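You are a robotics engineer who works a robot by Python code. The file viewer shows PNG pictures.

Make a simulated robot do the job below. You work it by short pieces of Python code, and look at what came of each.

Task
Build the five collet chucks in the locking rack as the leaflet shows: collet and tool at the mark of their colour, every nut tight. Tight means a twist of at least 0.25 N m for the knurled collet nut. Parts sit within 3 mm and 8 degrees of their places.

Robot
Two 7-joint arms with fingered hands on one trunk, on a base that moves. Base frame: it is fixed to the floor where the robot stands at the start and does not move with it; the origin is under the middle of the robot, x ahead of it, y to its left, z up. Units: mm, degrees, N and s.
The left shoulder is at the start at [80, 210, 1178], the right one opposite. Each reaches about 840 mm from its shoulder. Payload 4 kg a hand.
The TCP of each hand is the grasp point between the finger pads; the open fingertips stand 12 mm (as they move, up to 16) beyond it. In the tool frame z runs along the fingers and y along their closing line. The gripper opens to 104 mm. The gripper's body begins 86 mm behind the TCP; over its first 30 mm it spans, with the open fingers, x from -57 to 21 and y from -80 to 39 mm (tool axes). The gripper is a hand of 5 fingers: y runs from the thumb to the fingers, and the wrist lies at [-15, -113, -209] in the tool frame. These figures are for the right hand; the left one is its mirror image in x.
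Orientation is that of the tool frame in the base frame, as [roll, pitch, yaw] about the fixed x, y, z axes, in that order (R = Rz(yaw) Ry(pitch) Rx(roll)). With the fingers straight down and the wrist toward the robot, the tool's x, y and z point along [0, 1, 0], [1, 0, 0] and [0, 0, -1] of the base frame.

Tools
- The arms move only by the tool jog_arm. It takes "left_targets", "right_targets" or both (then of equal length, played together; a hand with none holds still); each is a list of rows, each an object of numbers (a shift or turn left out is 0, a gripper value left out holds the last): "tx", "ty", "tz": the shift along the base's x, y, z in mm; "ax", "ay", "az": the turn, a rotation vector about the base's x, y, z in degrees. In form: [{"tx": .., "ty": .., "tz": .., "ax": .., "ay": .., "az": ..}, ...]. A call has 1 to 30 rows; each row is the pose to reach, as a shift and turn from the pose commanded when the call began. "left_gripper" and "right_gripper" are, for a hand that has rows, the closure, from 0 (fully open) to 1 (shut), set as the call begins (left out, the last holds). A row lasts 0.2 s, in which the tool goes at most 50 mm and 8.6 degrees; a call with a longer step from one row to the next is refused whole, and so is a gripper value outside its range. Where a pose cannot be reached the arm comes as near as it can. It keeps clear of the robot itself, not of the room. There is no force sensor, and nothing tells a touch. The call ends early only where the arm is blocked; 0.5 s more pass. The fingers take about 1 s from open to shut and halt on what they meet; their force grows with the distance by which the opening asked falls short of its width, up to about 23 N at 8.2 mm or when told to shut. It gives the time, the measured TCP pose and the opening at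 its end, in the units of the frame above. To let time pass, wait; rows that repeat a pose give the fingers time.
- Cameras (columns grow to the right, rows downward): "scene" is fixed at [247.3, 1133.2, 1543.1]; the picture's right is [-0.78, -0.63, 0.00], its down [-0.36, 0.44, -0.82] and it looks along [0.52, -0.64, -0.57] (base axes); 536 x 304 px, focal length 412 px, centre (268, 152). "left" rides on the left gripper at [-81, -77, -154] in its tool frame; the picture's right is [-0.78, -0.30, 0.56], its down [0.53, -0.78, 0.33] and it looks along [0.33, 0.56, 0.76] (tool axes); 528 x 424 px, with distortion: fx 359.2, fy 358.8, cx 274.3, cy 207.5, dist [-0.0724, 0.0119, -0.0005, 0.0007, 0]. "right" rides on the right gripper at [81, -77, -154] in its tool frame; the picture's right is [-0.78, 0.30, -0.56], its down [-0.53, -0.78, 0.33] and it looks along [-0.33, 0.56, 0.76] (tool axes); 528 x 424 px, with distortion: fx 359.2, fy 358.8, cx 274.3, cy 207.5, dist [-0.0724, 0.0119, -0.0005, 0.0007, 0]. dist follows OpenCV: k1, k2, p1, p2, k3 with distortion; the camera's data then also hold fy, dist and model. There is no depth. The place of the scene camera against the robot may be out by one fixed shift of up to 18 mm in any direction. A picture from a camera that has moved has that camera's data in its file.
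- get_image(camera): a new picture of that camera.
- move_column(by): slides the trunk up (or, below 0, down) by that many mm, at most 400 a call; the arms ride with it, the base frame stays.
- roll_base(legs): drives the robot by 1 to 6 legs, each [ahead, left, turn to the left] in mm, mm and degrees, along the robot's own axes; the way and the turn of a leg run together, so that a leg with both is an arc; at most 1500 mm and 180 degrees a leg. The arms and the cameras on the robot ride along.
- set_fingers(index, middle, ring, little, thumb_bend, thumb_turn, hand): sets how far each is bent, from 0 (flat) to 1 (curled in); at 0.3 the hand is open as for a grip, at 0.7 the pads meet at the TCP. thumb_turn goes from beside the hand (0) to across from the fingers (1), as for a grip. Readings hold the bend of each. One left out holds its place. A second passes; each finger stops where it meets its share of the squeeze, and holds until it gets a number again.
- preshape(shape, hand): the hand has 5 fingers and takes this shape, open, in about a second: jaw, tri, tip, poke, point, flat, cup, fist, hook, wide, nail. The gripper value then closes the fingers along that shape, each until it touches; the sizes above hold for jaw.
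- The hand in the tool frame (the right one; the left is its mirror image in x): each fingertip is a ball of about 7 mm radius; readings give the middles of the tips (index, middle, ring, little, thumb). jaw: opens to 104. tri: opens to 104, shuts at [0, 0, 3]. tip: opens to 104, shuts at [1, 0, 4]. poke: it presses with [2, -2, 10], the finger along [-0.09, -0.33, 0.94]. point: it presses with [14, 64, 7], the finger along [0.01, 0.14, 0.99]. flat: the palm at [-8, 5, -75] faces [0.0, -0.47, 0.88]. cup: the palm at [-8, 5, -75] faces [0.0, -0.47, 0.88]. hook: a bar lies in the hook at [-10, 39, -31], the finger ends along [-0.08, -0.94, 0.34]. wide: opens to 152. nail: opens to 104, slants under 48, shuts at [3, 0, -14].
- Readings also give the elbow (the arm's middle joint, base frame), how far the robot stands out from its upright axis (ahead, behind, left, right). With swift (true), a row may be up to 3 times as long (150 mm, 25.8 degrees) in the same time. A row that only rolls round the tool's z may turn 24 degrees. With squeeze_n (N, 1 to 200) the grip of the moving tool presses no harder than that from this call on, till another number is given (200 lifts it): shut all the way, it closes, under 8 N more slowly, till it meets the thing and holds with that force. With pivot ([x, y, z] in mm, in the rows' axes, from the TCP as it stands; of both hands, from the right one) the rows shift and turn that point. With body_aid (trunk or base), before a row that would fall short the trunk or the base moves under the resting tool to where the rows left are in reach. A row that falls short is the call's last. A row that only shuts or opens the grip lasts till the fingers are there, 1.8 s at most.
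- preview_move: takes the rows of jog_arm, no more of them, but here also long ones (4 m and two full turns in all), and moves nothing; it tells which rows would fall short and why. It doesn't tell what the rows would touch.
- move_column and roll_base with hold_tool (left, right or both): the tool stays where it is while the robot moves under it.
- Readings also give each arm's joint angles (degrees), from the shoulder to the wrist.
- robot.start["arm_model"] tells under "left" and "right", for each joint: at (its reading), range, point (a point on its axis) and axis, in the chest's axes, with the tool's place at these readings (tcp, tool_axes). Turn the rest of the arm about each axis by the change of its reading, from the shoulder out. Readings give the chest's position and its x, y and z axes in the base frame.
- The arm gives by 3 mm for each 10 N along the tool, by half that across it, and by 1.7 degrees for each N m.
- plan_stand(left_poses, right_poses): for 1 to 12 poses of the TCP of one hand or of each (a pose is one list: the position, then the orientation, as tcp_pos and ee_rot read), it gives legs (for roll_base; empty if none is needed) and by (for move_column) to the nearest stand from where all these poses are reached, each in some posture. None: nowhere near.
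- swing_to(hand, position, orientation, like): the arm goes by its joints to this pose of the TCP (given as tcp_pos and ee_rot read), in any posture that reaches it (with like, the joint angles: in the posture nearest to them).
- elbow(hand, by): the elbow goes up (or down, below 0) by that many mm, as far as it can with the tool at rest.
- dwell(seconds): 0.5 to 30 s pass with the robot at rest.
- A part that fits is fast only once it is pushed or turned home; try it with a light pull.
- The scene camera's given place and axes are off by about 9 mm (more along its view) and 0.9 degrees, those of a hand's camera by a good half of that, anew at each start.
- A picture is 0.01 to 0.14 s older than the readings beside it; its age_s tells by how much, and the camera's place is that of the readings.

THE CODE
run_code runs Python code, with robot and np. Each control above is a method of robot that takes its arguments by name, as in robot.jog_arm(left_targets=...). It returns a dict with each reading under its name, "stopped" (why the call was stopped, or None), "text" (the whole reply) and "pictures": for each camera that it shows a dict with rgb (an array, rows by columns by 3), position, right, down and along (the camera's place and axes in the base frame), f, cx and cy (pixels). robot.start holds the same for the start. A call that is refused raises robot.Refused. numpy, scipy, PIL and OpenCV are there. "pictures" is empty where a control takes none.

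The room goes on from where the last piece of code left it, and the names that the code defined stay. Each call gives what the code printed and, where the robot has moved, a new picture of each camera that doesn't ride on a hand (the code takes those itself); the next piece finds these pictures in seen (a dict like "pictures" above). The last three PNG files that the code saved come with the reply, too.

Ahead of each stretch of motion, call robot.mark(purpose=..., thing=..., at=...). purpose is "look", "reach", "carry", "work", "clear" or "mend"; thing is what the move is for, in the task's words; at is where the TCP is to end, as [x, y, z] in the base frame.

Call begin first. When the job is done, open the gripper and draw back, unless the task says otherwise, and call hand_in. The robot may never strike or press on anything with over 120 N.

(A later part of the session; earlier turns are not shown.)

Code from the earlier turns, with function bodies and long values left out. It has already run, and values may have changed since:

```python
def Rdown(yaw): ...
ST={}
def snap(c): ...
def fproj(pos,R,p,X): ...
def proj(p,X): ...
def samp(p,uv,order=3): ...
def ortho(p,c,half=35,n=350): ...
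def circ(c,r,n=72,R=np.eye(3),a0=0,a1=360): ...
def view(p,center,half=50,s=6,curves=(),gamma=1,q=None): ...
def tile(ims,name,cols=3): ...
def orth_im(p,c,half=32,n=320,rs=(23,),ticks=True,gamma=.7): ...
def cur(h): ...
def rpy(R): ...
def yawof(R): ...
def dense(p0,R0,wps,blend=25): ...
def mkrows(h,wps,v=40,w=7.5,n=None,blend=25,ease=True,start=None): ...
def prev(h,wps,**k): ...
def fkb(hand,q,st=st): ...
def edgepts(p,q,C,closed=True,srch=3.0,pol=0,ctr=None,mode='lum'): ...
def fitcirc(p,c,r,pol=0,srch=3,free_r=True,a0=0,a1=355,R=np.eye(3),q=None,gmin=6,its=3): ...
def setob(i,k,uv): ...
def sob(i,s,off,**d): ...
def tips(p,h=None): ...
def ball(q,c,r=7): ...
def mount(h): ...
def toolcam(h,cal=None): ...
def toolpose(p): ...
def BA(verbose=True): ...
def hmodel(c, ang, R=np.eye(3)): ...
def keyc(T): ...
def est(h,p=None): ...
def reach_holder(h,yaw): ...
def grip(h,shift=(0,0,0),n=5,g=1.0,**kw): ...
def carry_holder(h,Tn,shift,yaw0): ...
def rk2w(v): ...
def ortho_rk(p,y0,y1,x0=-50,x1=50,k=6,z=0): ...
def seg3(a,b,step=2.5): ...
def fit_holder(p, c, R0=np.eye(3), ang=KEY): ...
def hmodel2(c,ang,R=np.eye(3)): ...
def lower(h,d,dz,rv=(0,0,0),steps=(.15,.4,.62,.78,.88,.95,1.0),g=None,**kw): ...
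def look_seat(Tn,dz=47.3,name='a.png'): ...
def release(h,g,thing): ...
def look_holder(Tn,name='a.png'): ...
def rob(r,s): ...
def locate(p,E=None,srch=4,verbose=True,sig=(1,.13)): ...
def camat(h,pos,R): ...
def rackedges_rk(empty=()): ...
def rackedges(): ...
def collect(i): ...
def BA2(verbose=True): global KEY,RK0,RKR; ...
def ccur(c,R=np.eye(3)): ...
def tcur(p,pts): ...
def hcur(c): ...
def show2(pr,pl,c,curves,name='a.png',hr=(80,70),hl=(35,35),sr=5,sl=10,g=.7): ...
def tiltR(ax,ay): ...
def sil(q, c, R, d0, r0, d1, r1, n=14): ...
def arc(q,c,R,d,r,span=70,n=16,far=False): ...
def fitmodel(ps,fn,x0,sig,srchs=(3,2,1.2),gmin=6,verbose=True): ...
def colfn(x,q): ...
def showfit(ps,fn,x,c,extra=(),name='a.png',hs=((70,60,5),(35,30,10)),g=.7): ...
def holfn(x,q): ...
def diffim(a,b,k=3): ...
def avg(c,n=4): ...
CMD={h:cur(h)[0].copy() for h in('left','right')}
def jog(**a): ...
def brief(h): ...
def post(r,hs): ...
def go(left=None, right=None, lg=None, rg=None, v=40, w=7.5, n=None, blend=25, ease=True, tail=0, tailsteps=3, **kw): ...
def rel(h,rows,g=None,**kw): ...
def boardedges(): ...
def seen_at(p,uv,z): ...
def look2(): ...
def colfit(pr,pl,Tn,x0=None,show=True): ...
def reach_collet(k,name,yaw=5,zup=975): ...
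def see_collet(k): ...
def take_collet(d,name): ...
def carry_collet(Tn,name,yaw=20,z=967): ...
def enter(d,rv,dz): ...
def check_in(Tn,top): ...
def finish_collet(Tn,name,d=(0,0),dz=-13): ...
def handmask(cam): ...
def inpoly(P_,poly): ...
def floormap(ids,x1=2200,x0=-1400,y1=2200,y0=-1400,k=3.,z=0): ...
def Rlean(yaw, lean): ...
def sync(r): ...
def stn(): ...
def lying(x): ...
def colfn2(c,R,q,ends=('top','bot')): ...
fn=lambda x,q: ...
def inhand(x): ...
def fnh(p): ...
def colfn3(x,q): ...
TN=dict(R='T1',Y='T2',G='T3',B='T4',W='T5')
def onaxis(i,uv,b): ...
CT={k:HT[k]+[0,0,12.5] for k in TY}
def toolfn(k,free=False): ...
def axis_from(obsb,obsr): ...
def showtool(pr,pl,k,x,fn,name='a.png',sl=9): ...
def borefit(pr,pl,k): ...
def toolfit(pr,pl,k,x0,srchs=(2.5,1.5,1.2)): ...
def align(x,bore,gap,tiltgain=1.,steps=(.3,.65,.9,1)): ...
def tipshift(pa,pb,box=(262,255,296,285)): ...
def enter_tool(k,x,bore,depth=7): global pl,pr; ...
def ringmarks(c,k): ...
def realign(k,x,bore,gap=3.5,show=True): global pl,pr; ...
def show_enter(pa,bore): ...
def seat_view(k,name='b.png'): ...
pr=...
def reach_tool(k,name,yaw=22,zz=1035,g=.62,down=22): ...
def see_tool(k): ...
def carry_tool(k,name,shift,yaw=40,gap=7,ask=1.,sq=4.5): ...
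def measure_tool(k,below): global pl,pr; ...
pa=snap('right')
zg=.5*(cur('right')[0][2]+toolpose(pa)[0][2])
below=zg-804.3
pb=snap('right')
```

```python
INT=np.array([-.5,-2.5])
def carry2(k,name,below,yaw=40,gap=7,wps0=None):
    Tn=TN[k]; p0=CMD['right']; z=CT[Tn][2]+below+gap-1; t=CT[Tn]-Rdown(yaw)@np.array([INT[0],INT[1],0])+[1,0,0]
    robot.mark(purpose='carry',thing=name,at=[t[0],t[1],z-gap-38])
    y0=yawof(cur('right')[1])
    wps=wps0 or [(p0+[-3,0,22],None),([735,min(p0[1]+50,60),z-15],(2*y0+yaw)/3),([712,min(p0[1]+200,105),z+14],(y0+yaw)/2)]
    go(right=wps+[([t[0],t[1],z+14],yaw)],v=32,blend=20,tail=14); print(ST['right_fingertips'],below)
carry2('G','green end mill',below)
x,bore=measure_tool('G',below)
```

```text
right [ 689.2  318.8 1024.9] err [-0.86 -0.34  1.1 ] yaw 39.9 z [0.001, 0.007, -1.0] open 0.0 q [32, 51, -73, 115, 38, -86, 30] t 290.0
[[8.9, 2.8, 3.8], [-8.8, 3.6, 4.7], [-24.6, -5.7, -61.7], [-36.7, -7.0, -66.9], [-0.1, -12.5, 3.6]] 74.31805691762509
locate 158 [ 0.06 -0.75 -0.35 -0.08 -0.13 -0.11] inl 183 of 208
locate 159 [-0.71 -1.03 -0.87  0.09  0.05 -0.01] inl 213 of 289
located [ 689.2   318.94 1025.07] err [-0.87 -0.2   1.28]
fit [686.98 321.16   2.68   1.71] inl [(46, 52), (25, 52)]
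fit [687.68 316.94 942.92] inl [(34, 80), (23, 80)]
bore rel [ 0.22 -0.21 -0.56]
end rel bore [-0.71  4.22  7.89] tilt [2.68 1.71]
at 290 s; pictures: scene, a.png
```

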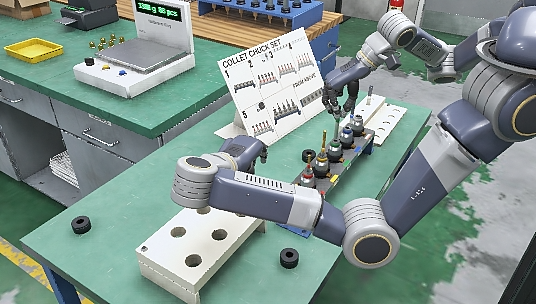

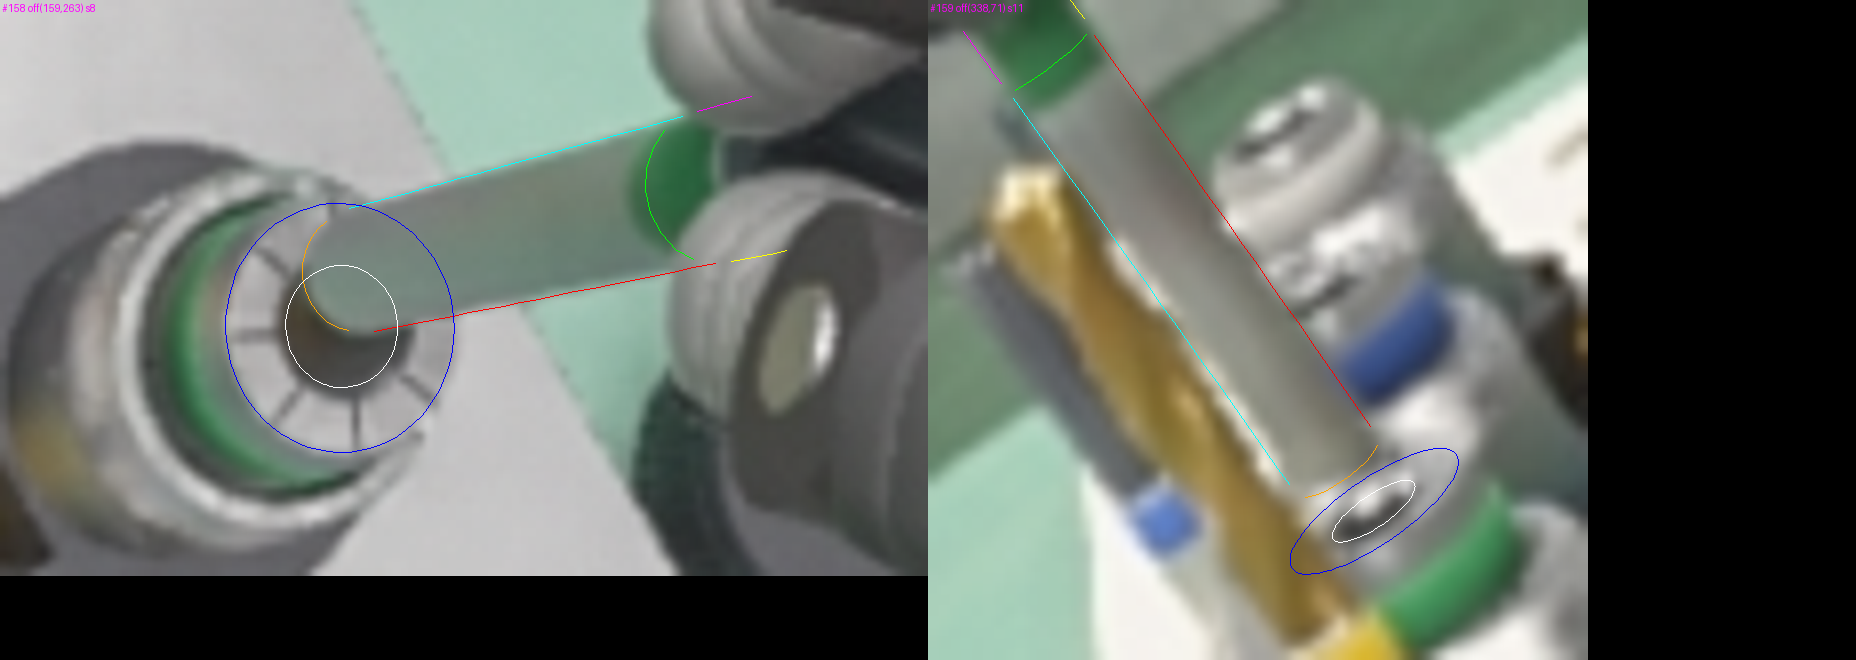

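```python
x,bore=realign('G',x,bore,3.5)
```

```text
shift [-1.51 -0.75 -4.34] turn [-2.68 -1.71 -0.  ]
right [ 687.2  316.9 1022.5] err [-1.36 -1.49  3.04] yaw 40.0 z [0.029, -0.046, -0.999] open 0.0 q [30, 52, -74, 115, 35, -88, 31] t 291.0
locate 160 [-0.71  0.23  0.14  0.06 -0.02  0.02] inl 173 of 215
locate 161 [-0.82 -1.16 -1.    0.09  0.04 -0.  ] inl 213 of 292
located [ 687.14  317.74 1021.21] err [-1.41 -0.65  1.75]
fit [686.53 316.4    0.14   0.57] inl [(37, 52), (40, 52)]
fit [687.73 316.91 942.6 ] inl [(27, 80), (18, 80)]
bore rel [ 0.27 -0.24 -0.88]
end rel bore [-1.2  -0.51  4.3 ] tilt [0.14 0.57]
at 291 s; pictures: scene, a.png
```

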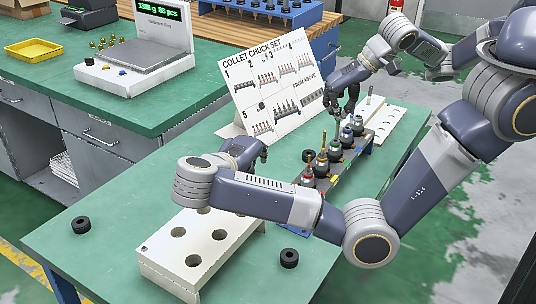

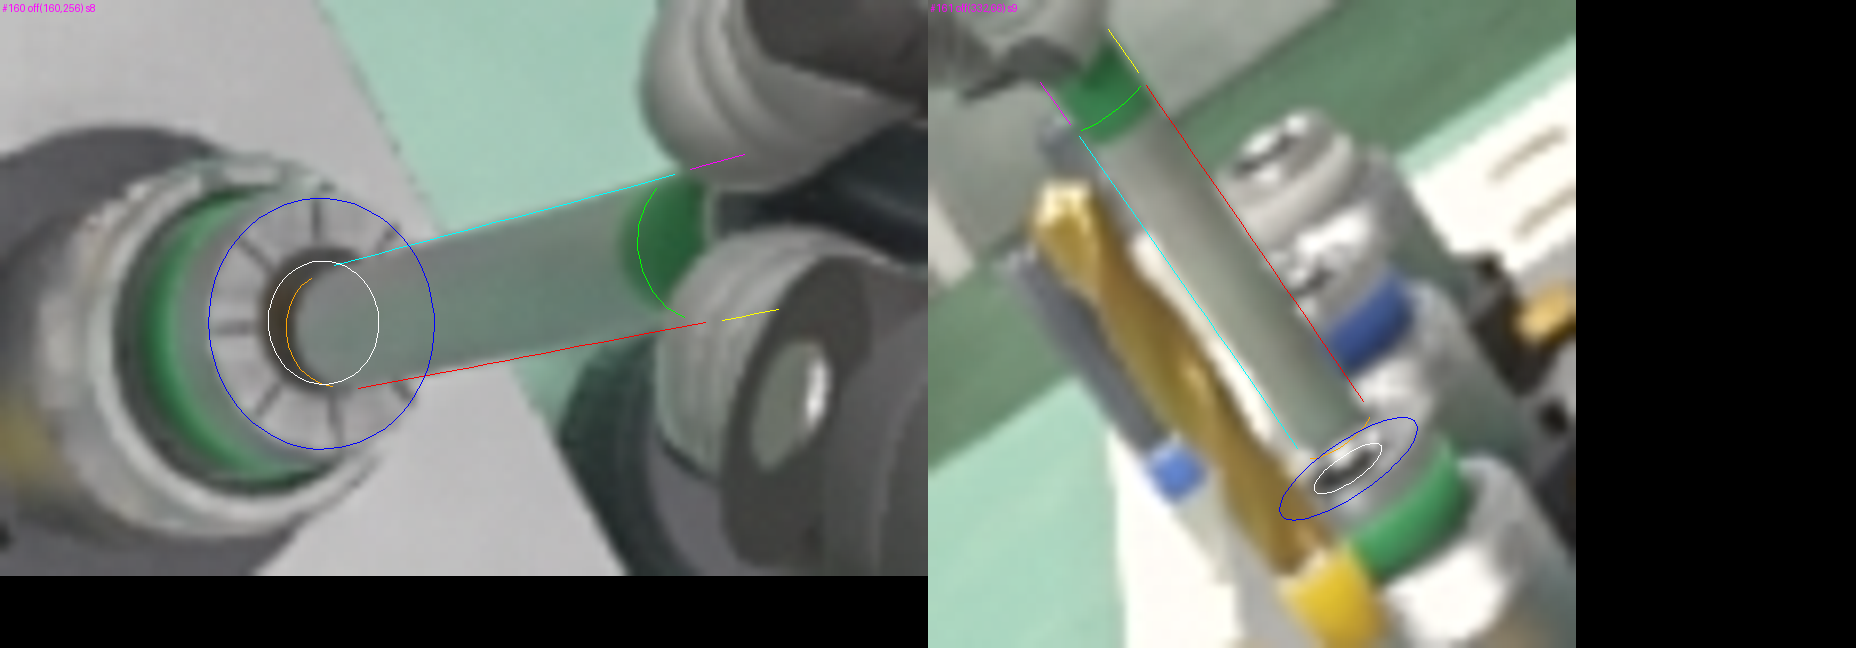

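```python
pa=pr
enter_tool('G',x,bore); show_enter(pa,bore)
```

```text
right [ 687.5  317.4 1009.8] err [-2.02 -1.4   1.63] yaw 40.1 z [0.031, -0.045, -0.999] open 0.0 q [31, 50, -76, 115, 33, -86, 30] t 292.1
[[8.9, 2.8, 3.8], [-8.8, 3.6, 4.7], [-24.6, -5.7, -61.7], [-36.7, -7.0, -66.9], [-0.1, -12.5, 3.6]]
locate 162 [-0.    0.82 -1.58  0.12  0.   -0.04] inl 166 of 212
locate 163 [ 0.44 -0.65  0.04  0.01 -0.05 -0.03] inl 213 of 300
located [ 687.99  318.48 1009.78] err [-1.53 -0.32  1.61]
tip shift px (array([ 0.  , -0.25]), 0.99)
at 292 s; pictures: scene, a.png
```

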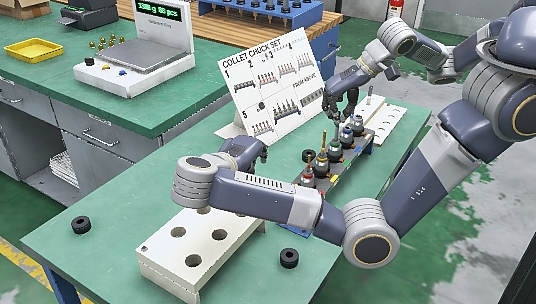

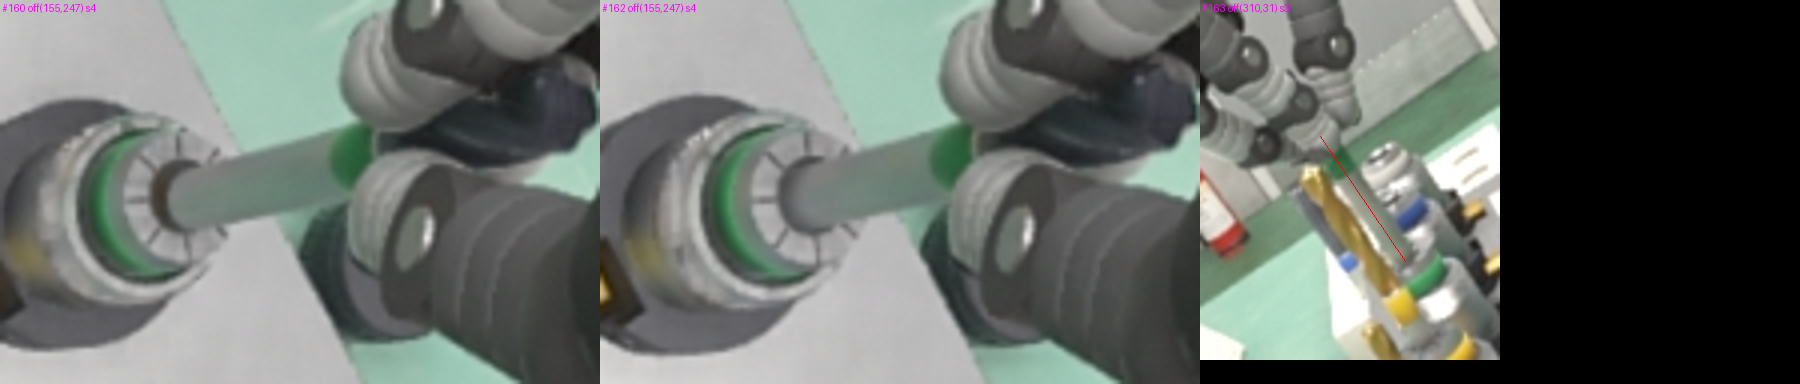

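```python
pa=pr
rel('right',[(0,0,-6),(0,0,-14),(0,0,-22),(0,0,-28),(0,0,-32)]); print(ST['right_fingertips'])
pr,pl=look2(); print(tipshift(pa,pr)); seat_view('G')
```

```text
right [687.  318.8 976.5] err [-2.52 -0.    0.33] yaw 40.0 z [0.031, -0.045, -0.999] open 0.0 q [34, 47, -81, 113, 29, -81, 29] t 293.5
[[8.9, 2.8, 3.8], [-8.8, 3.6, 4.7], [-24.6, -5.7, -61.7], [-36.7, -7.0, -66.9], [-0.1, -12.5, 3.6]]
locate 164 [ 0.02 -0.67 -1.07  0.08  0.08 -0.03] inl 162 of 196
locate 165 [ 0.4  -0.75 -0.1  -0.01 -0.07 -0.03] inl 210 of 296
located [688.73 318.55 977.13] err [-0.79 -0.26  0.96]
(array([ 0.25, -0.25]), 0.98)
at 294 s; pictures: scene, b.png
```

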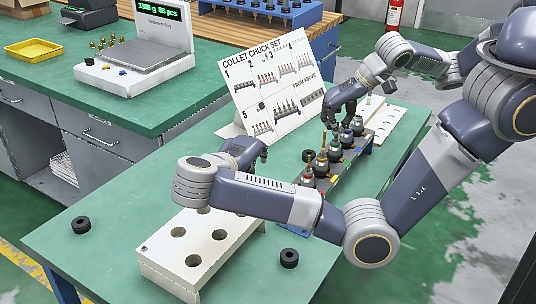

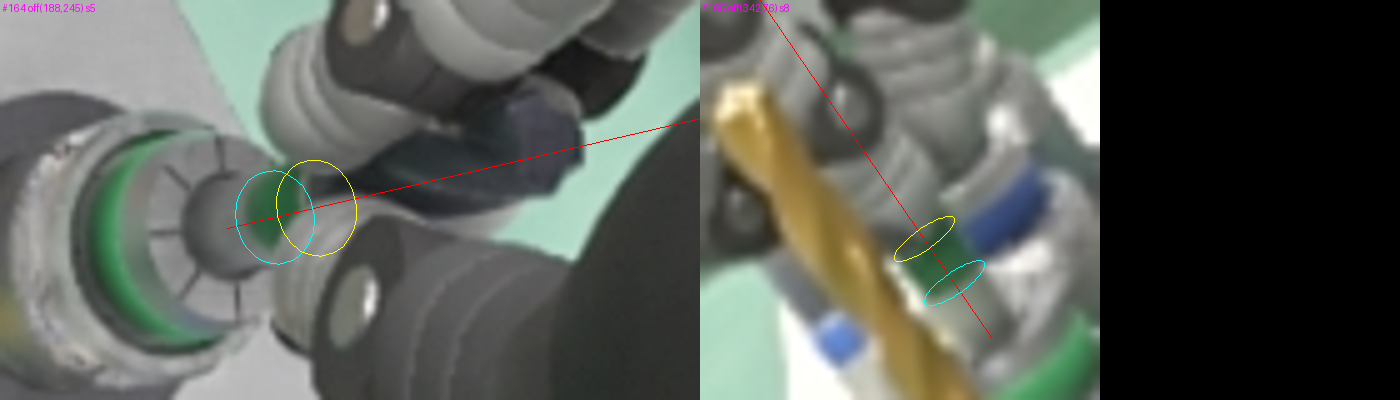

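```python
release('right',.62,'green end mill'); print(ST['right_fingertips'])
pr,pl=look2(); seat_view('G')
```

```text
right [687.1 319.1 976.5] err [-2.42  0.3   0.33] yaw 40.0 z [0.031, -0.045, -0.999] open 38.4 q [34, 47, -81, 113, 29, -81, 29] t 295.2
[[8.7, 26.9, 3.8], [-9.5, 27.5, 3.7], [-24.5, -6.3, -56.2], [-36.6, -7.5, -62.3], [0.3, -27.5, 3.1]]
locate 166 [-0.04 -0.56 -1.05  0.05  0.07 -0.01] inl 155 of 186
locate 167 [ 0.38 -0.71  0.01 -0.   -0.06 -0.02] inl 217 of 301
located [688.76 318.89 977.23] err [-0.76  0.09  1.06]
at 295 s; pictures: scene, b.png
```

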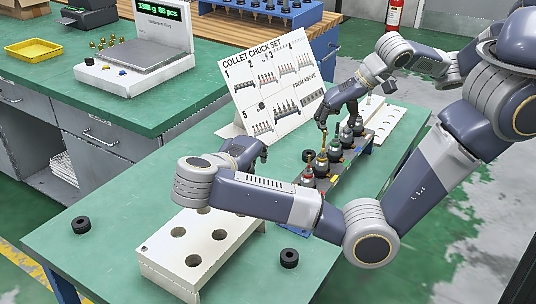

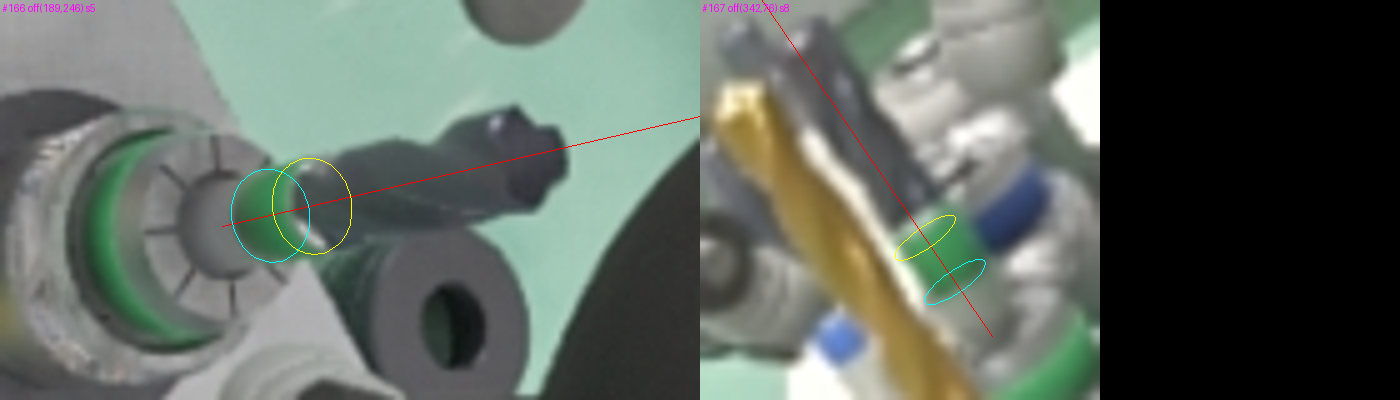

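```python
INT=np.array([0,-1.])
pa=reach_tool('B','blue drill',yaw=22,zz=1030,g=.62,down=22)
```

```text
right [786.5  40.9 903.8] err [-1.42 -1.05  3.9 ] yaw 22.3 z [-0.001, -0.006, -1.0] open 38.4 q [76, 39, -76, 93, 46, -64, -12] t 298.9
[787.2   41.56 901.66] tool in hand [  0.44  -1.13 -18.73]
at 299 s; pictures: scene, a.png
```

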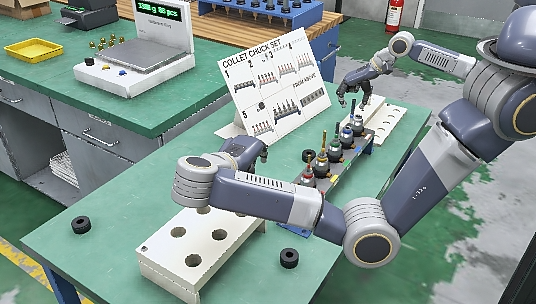

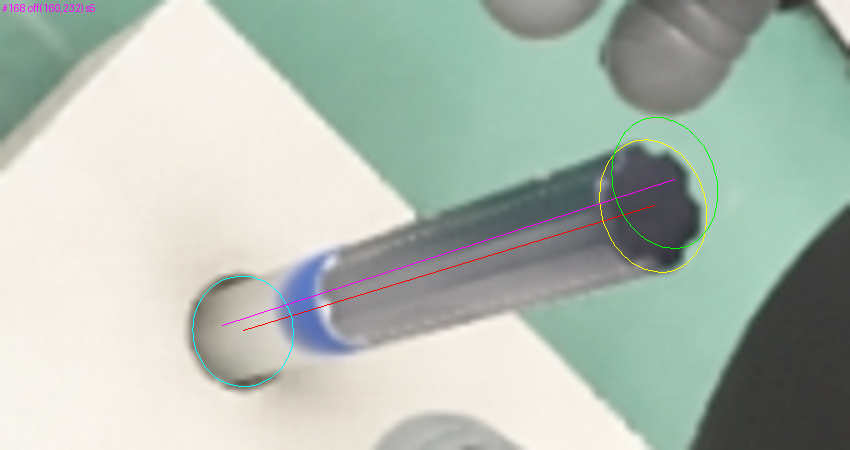

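```python
def circum(tips):
    P=np.array([tips[0][:2],tips[1][:2],tips[4][:2]],float); A=2*(P[1:]-P[0]); b=(P[1:]**2).sum(1)-(P[0]**2).sum(); c=np.linalg.solve(A,b); return c,np.linalg.norm(P[0]-c)
rel('right',[(0,0,0)],g=1.0,squeeze_n=4.5); print(ST['right_fingertips'],circum(ST['right_fingertips']))
pb=see_tool('B')
```

```text
right [786.2  39.3 902.9] err [-1.72 -2.65  3.  ] yaw 22.3 z [-0.001, -0.006, -1.0] open 1.1 q [76, 39, -76, 93, 46, -65, -12] t 300.6
[[8.7, 4.5, 5.1], [-7.9, 10.5, 4.4], [-25.7, -6.6, -57.2], [-36.0, -8.4, -63.6], [0.9, -10.9, 2.6]] (array([-2.19,  0.34]), np.float64(11.655983876019059))
[786.35  42.8  902.6 ] tool in hand [ -1.05  -0.84 -17.79]
at 301 s; pictures: scene, a.png
```

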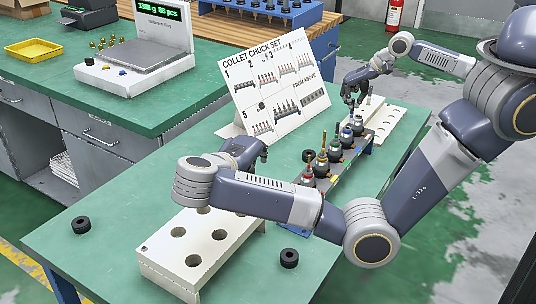

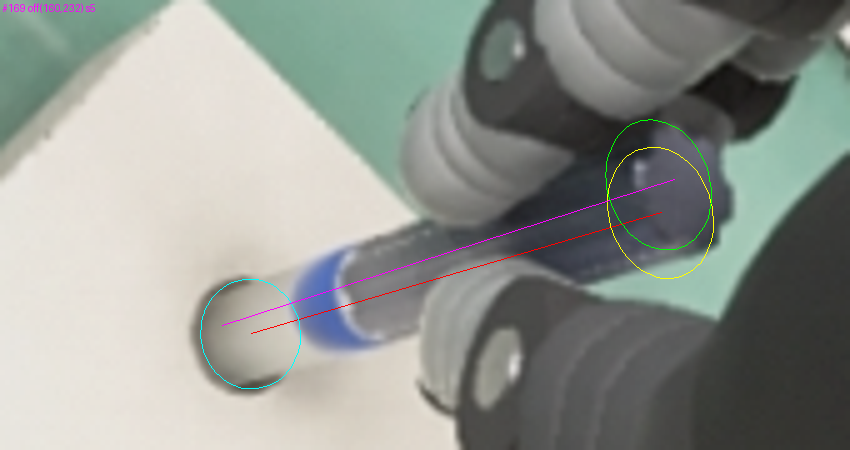

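```python
pa=pb; zg=.5*(cur('right')[0][2]+toolpose(pa)[0][2]); below=zg-804.3; print(below)
robot.mark(purpose='carry',thing='blue reamer',at=[696,240,1002])
rel('right',[(0,0,6),(0,0,18),(0,0,33),(0,0,46)]); print(ST['right_fingertips'],circum(ST['right_fingertips']))
pb=snap('right'); print(tipshift(pa,pb))
tile([view(pa,(225,295),(95,65),4,[],.8),view(pb,(225,295),(95,65),4,[],.8)],'a.png')
```

```text
98.45182426644112
right [786.   42.1 946.4] err [-1.92  0.15  0.5 ] yaw 22.3 z [-0.003, -0.007, -1.0] open 0.0 q [74, 44, -73, 97, 49, -70, -8] t 301.9
[[9.0, 1.2, 3.4], [-9.1, 9.4, 3.8], [-25.4, -5.7, -61.8], [-37.2, -5.8, -67.8], [0.9, -10.9, 2.6]] (array([-2.41,  0.08]), np.float64(11.469593355199684))
(array([-0.75,  6.  ]), 0.71)
at 302 s; pictures: scene, a.png
```

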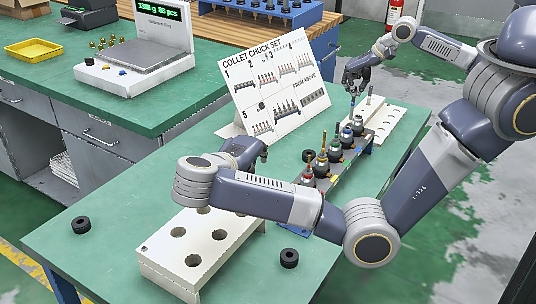

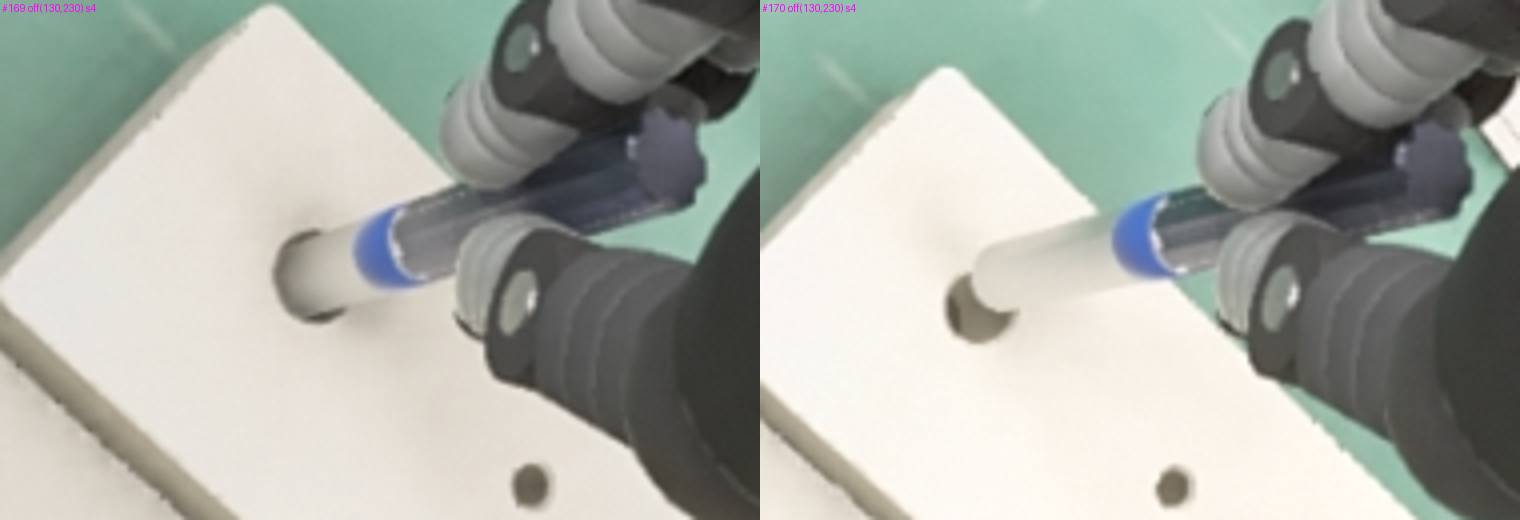

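```python
INT=np.array([-2.4,0.1])
p0=CMD['right']; z=CT['T4'][2]+below+6
carry2('B','blue reamer',below,wps0=[(p0+[-3,0,20],None),([745,70,z-10],28),([715,130,z+14],33)])
print(circum(ST['right_fingertips']))
x,bore=measure_tool('B',below)
```

```text
right [ 694.   243.3 1049.1] err [-1.46  1.38  1.16] yaw 39.9 z [-0.001, 0.004, -1.0] open 0.1 q [48, 55, -71, 120, 50, -86, 21] t 305.2
[[9.1, 3.7, 4.2], [-8.5, 9.9, 4.2], [-25.2, -4.8, -63.2], [-35.6, -5.9, -68.8], [0.3, -10.6, 3.5]] 98.45182426644112
(array([-1.88,  0.6 ]), np.float64(11.412284101820516))
locate 171 [-0.33 -0.72  0.08 -0.05 -0.06  0.05] inl 204 of 225
locate 172 [ 0.4  -0.64 -0.09 -0.01 -0.08 -0.03] inl 193 of 297
located [ 693.81  242.57 1049.19] err [-1.65  0.65  1.26]
fit [693.05 242.16  -0.07   2.9 ] inl [(34, 52), (28, 52)]
fit [696.06 240.23 943.32] inl [(29, 80), (26, 80)]
bore rel [-0.02  0.08 -0.16]
end rel bore [-3.01  1.93  7.49] tilt [-0.07  2.9 ]
at 305 s; pictures: scene, a.png
```

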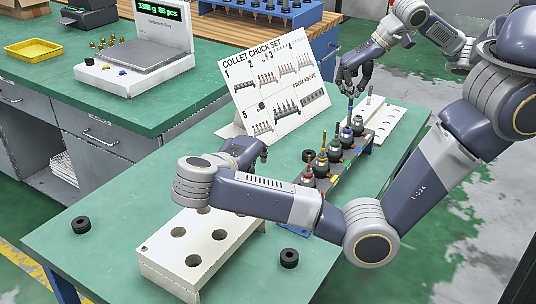

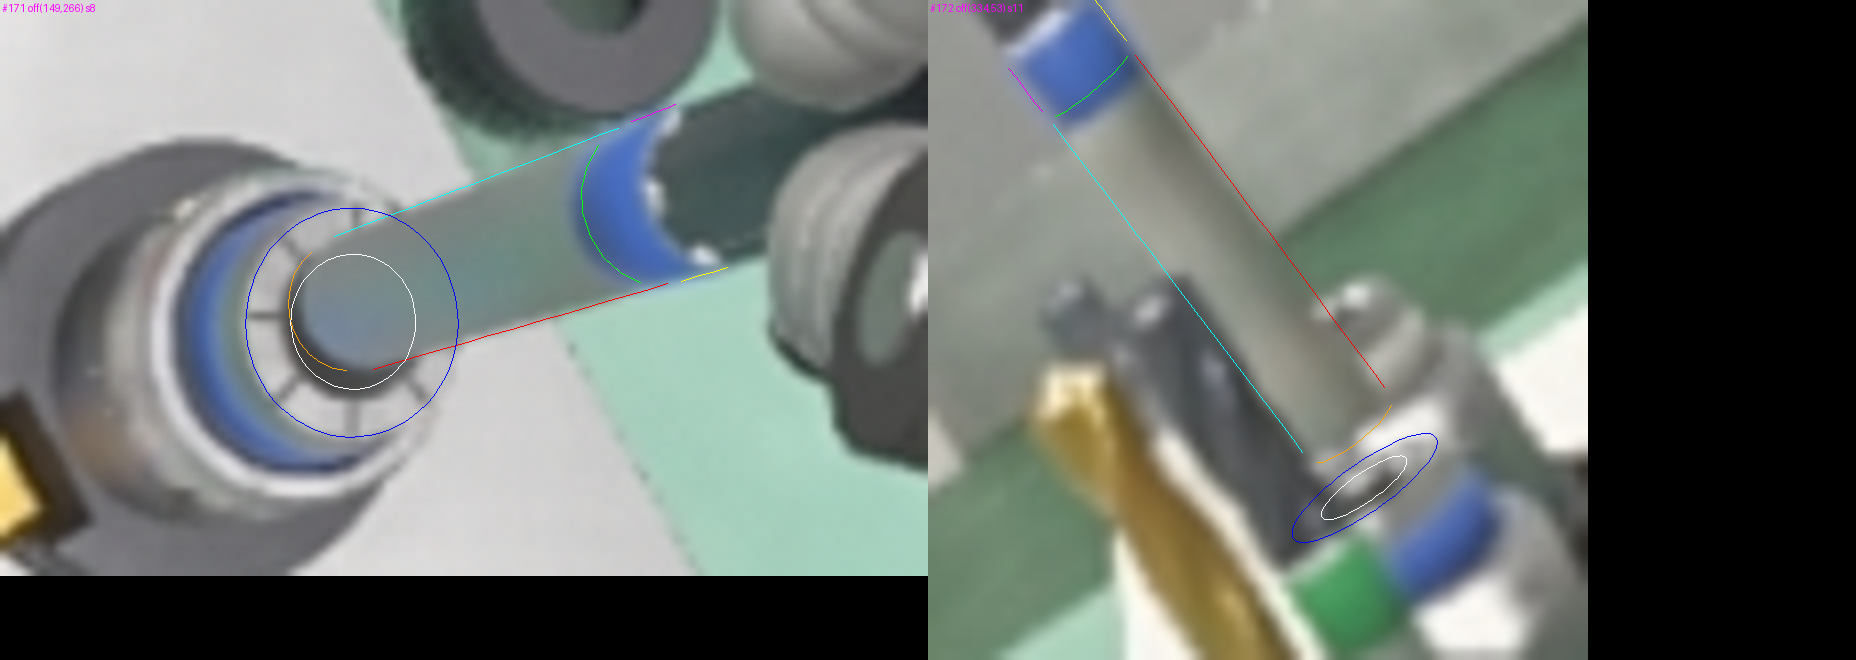

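```python
x,bore=realign('B',x,bore,3.5); print(ST['right_fingertips'])
```

```text
shift [-1.97 -2.05 -4.08] turn [ 0.07 -2.9  -0.  ]
right [ 692.2  240.1 1045.4] err [-1.29  0.23  1.55] yaw 40.0 z [0.05, 0.01, -0.999] open 0.1 q [51, 53, -74, 122, 46, -84, 20] t 306.3
locate 173 [-0.11  0.61 -0.49  0.05 -0.07  0.06] inl 189 of 207
locate 174 [ 0.35 -0.7  -0.16 -0.01 -0.07 -0.03] inl 200 of 300
located [ 692.52  240.37 1045.35] err [-0.97  0.51  1.5 ]
fit [697.15 240.55  -0.19  -1.03] inl [(36, 52), (30, 52)]
fit [696.26 239.91 943.07] inl [(32, 80), (21, 80)]
bore rel [ 0.18 -0.24 -0.41]
end rel bore [0.89 0.64 3.99] tilt [-0.19 -1.03]
[[9.1, 3.7, 4.2], [-8.5, 9.9, 4.2], [-25.2, -4.8, -63.2], [-35.6, -5.9, -68.8], [0.3, -10.6, 3.5]]
at 306 s; pictures: scene, a.png
```

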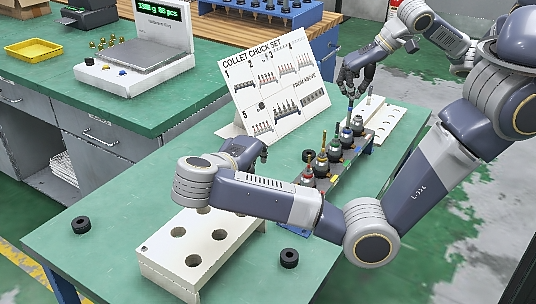

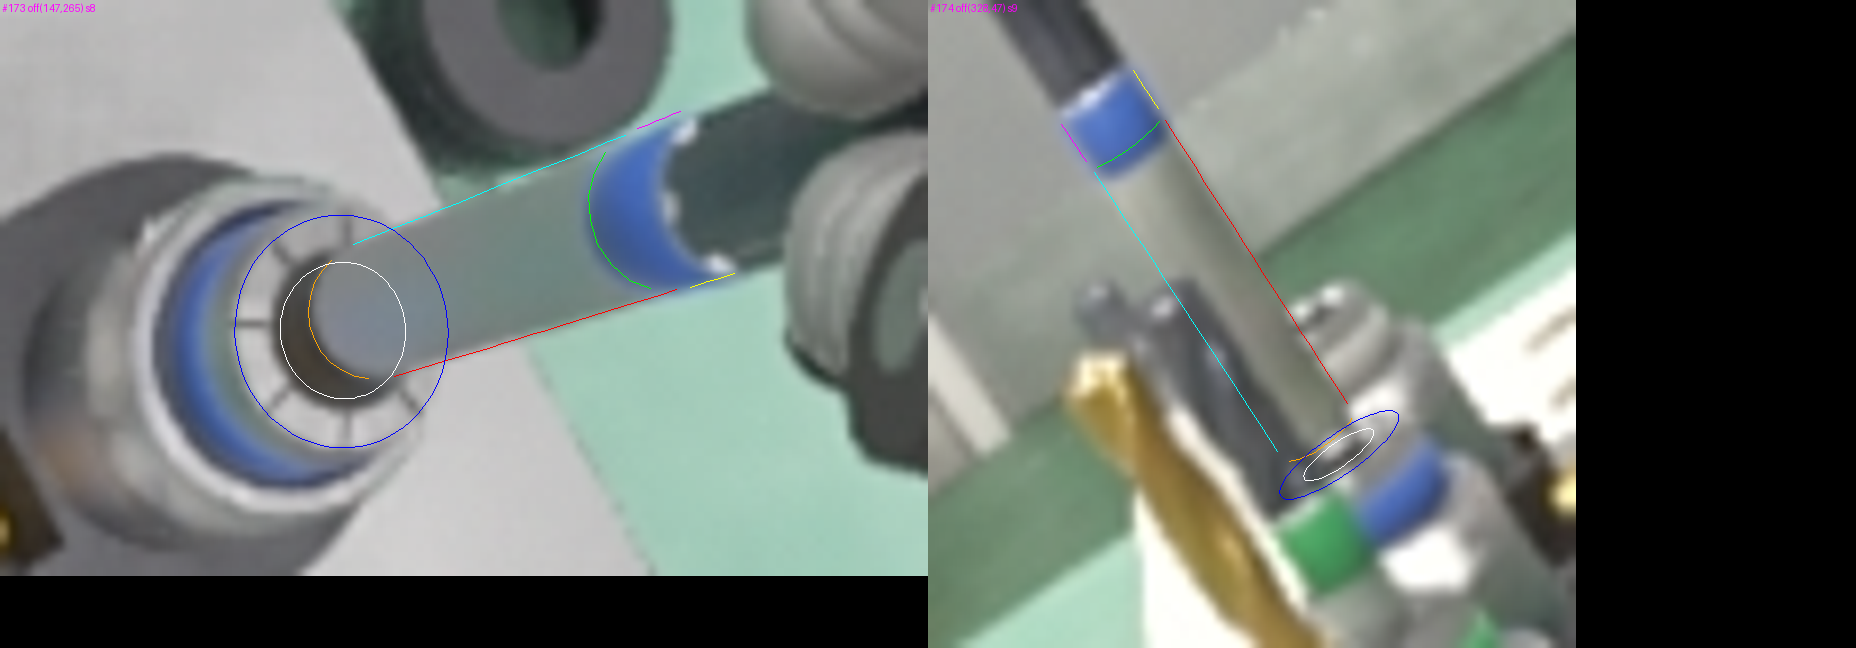

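```python
pa=pr
enter_tool('B',x,bore); show_enter(pa,bore)
```

```text
right [ 691.8  241.1 1033.8] err [-0.98  1.75  0.93] yaw 40.0 z [0.05, 0.01, -0.999] open 0.1 q [52, 51, -77, 122, 44, -82, 19] t 307.4
[[9.1, 3.7, 4.2], [-8.5, 9.9, 4.2], [-25.2, -4.8, -63.2], [-35.6, -5.9, -68.8], [0.3, -10.6, 3.5]]
locate 175 [ 0.42  0.11  0.28  0.04 -0.09 -0.03] inl 154 of 197
locate 176 [ 0.39 -0.67 -0.27 -0.03 -0.07 -0.03] inl 200 of 300
located [ 691.52  240.24 1033.7 ] err [-1.27  0.89  0.83]
tip shift px (array([0., 0.]), 1.0)
at 307 s; pictures: scene, a.png
```

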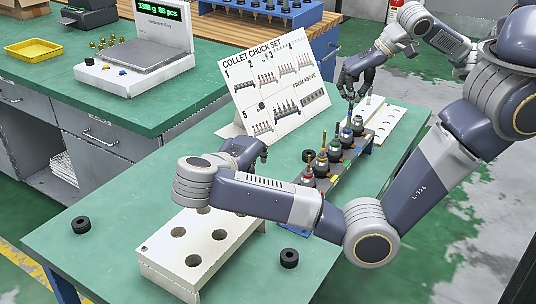

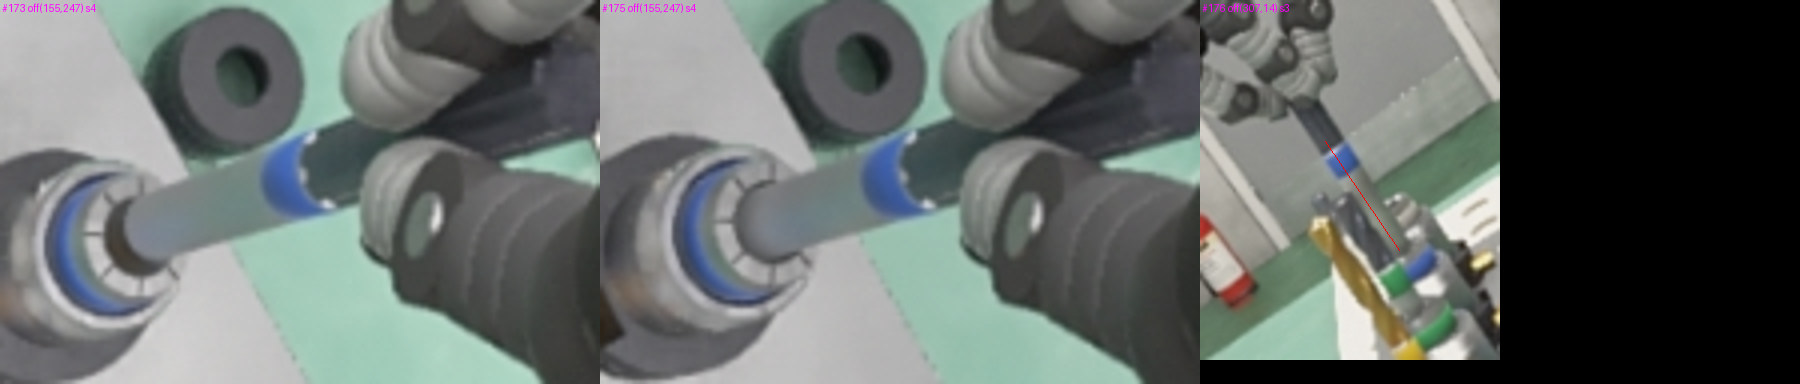

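```python
pa=pr
rel('right',[(0.3,0,-6),(0.5,0,-14),(0.7,0,-22),(0.8,0,-28),(0.8,0,-31.5)]); print(ST['right_fingertips'])
pr=snap('right'); ts=tipshift(pa,pr,box=(215,280,245,310)); print(ts)
if np.abs(ts[0]).max()<2:
    release('right',.6,'blue reamer')
pr,pl=look2(); seat_view('B')
```

```text
right [ 691.9  239.1 1003.6] err [-1.68 -0.25  2.23] yaw 40.0 z [0.05, 0.01, -0.999] open 0.1 q [56, 46, -82, 121, 40, -78, 16] t 308.7
[[9.1, 3.7, 4.2], [-8.5, 9.9, 4.2], [-25.2, -4.8, -63.2], [-35.6, -5.9, -68.8], [0.3, -10.6, 3.5]]
(array([-0.25,  0.  ]), 0.87)
right [ 692.   239.  1004.1] err [-1.58 -0.35  2.73] yaw 40.0 z [0.05, 0.01, -0.999] open 40.9 q [56, 46, -82, 121, 40, -78, 16] t 310.2
locate 178 [ 0.48 -0.42 -0.18 -0.02  0.07  0.02] inl 149 of 192
locate 179 [ 0.39 -0.79 -0.3  -0.03 -0.07 -0.03] inl 200 of 299
located [ 692.77  239.44 1003.01] err [-0.81  0.08  1.65]
at 310 s; pictures: scene, b.png
```

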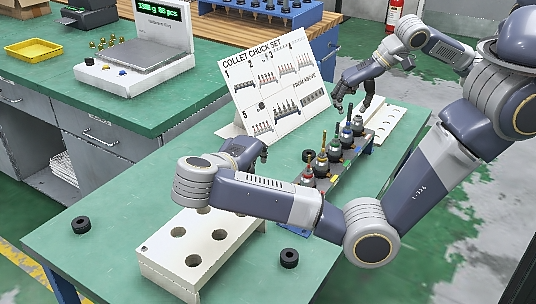

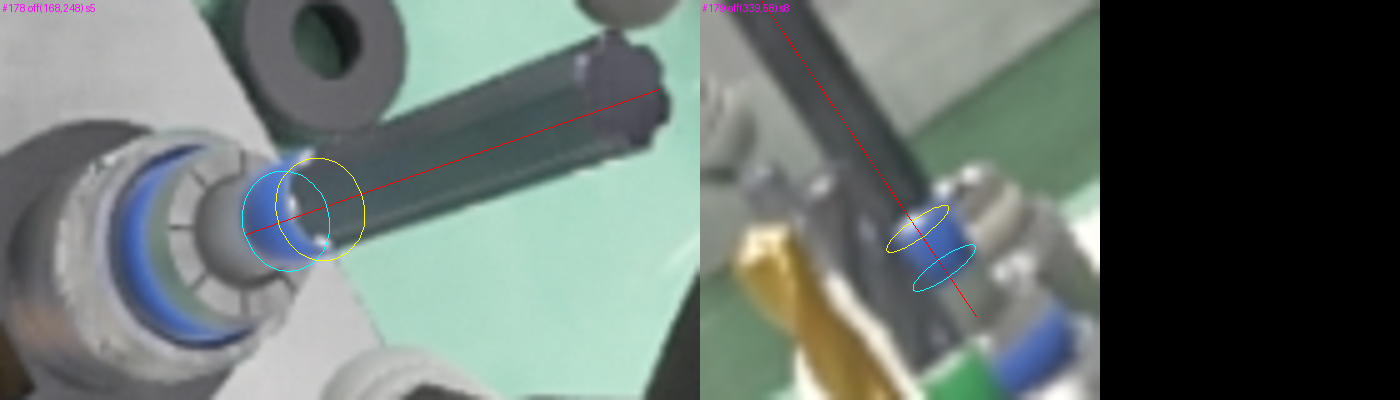

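```python
INT=np.array([-0.5,-1.])
pa=reach_tool('W','white tool',yaw=22,zz=1050,g=.6,down=22)
```

```text
right [ 805.6 -113.5  885.1] err [-0.22 -0.26  0.6 ] yaw 21.9 z [-0.001, -0.002, -1.0] open 41.2 q [77, 49, -67, 68, 66, -62, -40] t 313.9
[ 805.75 -113.78  885.66] tool in hand [  0.32  -1.73 -19.33]
at 314 s; pictures: scene, a.png
```

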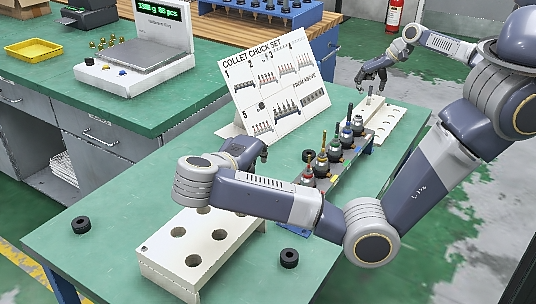

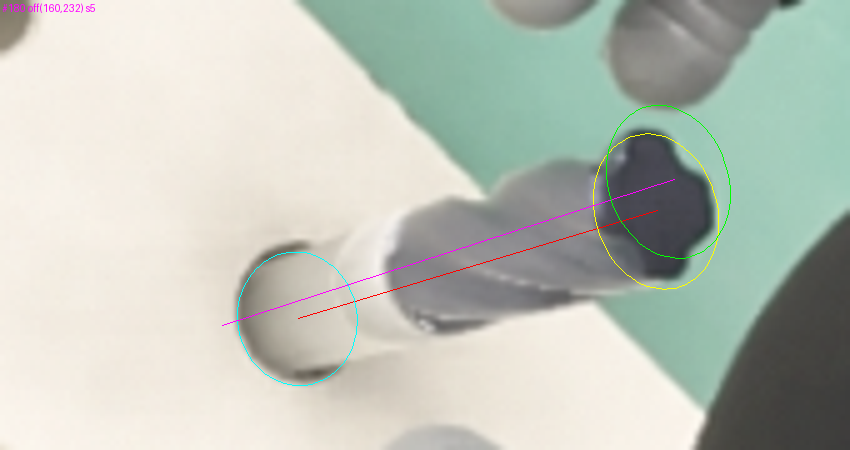

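```python
rel('right',[(0,0,0)],g=1.0,squeeze_n=5); cc=circum(ST['right_fingertips']); print(ST['right_fingertips'],cc)
pa=snap('right'); zg=.5*(cur('right')[0][2]+toolpose(pa)[0][2]); below=zg-804.3; print(below)
if 11.5<cc[1]<14.5:
    robot.mark(purpose='carry',thing='white end mill',at=[705,163,985])
    rel('right',[(0,0,6),(0,0,18),(0,0,33),(0,0,46)]); print(ST['right_fingertips'],circum(ST['right_fingertips']))
pb=snap('right'); print(tipshift(pa,pb,box=(215,280,245,310)))
tile([view(pa,(225,295),(95,65),4,[],.8),view(pb,(225,295),(95,65),4,[],.8)],'a.png')
```

```text
right [ 805.1 -113.2  886.9] err [-0.72  0.04  2.4 ] yaw 21.9 z [-0.001, -0.002, -1.0] open 0.8 q [77, 49, -67, 69, 66, -62, -40] t 315.6
[[9.1, 3.0, 4.0], [-9.0, 5.7, 4.1], [-25.1, -6.6, -56.2], [-35.8, -7.8, -62.3], [-0.9, -17.6, 3.7]] (array([-1.3 , -4.68]), np.float64(12.926015880044622))
82.19561974562964
right [ 803.2 -114.6  932.7] err [-2.62 -1.36  2.2 ] yaw 21.9 z [-0.001, -0.002, -1.0] open 2.9 q [78, 53, -66, 74, 68, -67, -35] t 316.9
[[10.2, 4.0, 3.8], [-9.2, 7.8, 3.3], [-25.8, -5.4, -63.4], [-36.9, -6.7, -69.6], [0.1, -13.9, 2.8]] (array([-0.95, -1.51]), np.float64(12.436928409089184))
(array([ 2.75, -4.5 ]), 0.41)
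at 317 s; pictures: scene, a.png
```

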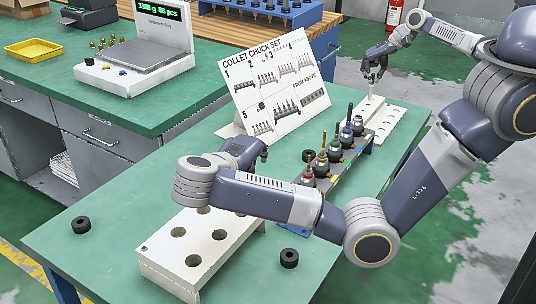

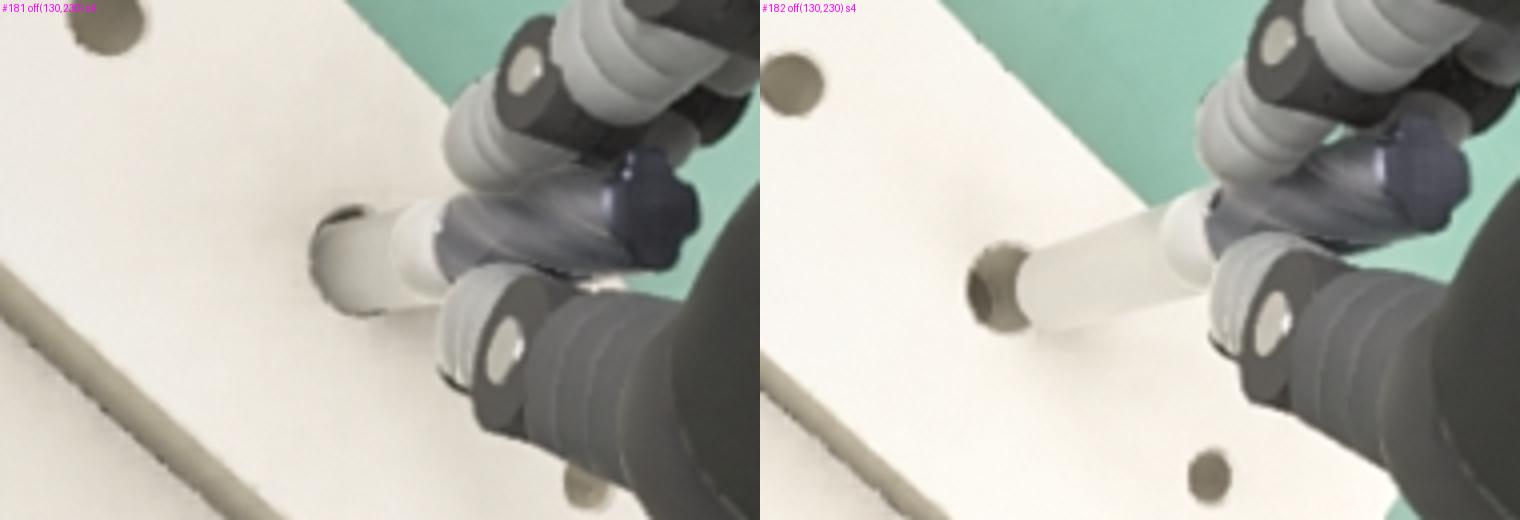

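```python
INT=np.array([-1,-1.5])
p0=CMD['right']; z=CT['T5'][2]+below+6
carry2('W','white end mill',below,wps0=[(p0+[-3,0,20],None),([755,-20,z-10],28),([722,80,z+14],35)])
print(circum(ST['right_fingertips']))
x,bore=measure_tool('W',below)
```

```text
right [ 705.6  165.4 1032.3] err [-1.09  1.02  0.62] yaw 40.1 z [0.004, 0.001, -1.0] open 2.4 q [66, 53, -75, 119, 58, -81, 5] t 320.3
[[10.2, 4.0, 3.8], [-9.2, 7.8, 3.3], [-25.5, -5.5, -63.8], [-36.9, -6.7, -69.6], [0.1, -13.9, 2.8]] 82.19561974562964
(array([-0.95, -1.51]), np.float64(12.436928409089184))
locate 183 [-0.73 -0.34  0.15  0.06 -0.03 -0.1 ] inl 164 of 198
locate 184 [ 0.35 -0.85 -0.21  0.01 -0.09 -0.03] inl 200 of 299
located [ 705.54  165.33 1032.45] err [-1.16  0.95  0.78]
fit [704.99 163.69  -0.27   1.03] inl [(35, 52), (24, 52)]
fit [706.02 163.61 942.92] inl [(37, 80), (30, 80)]
bore rel [ 0.84  0.96 -0.56]
end rel bore [-1.03  0.08  7.34] tilt [-0.27  1.03]
at 320 s; pictures: scene, a.png
```

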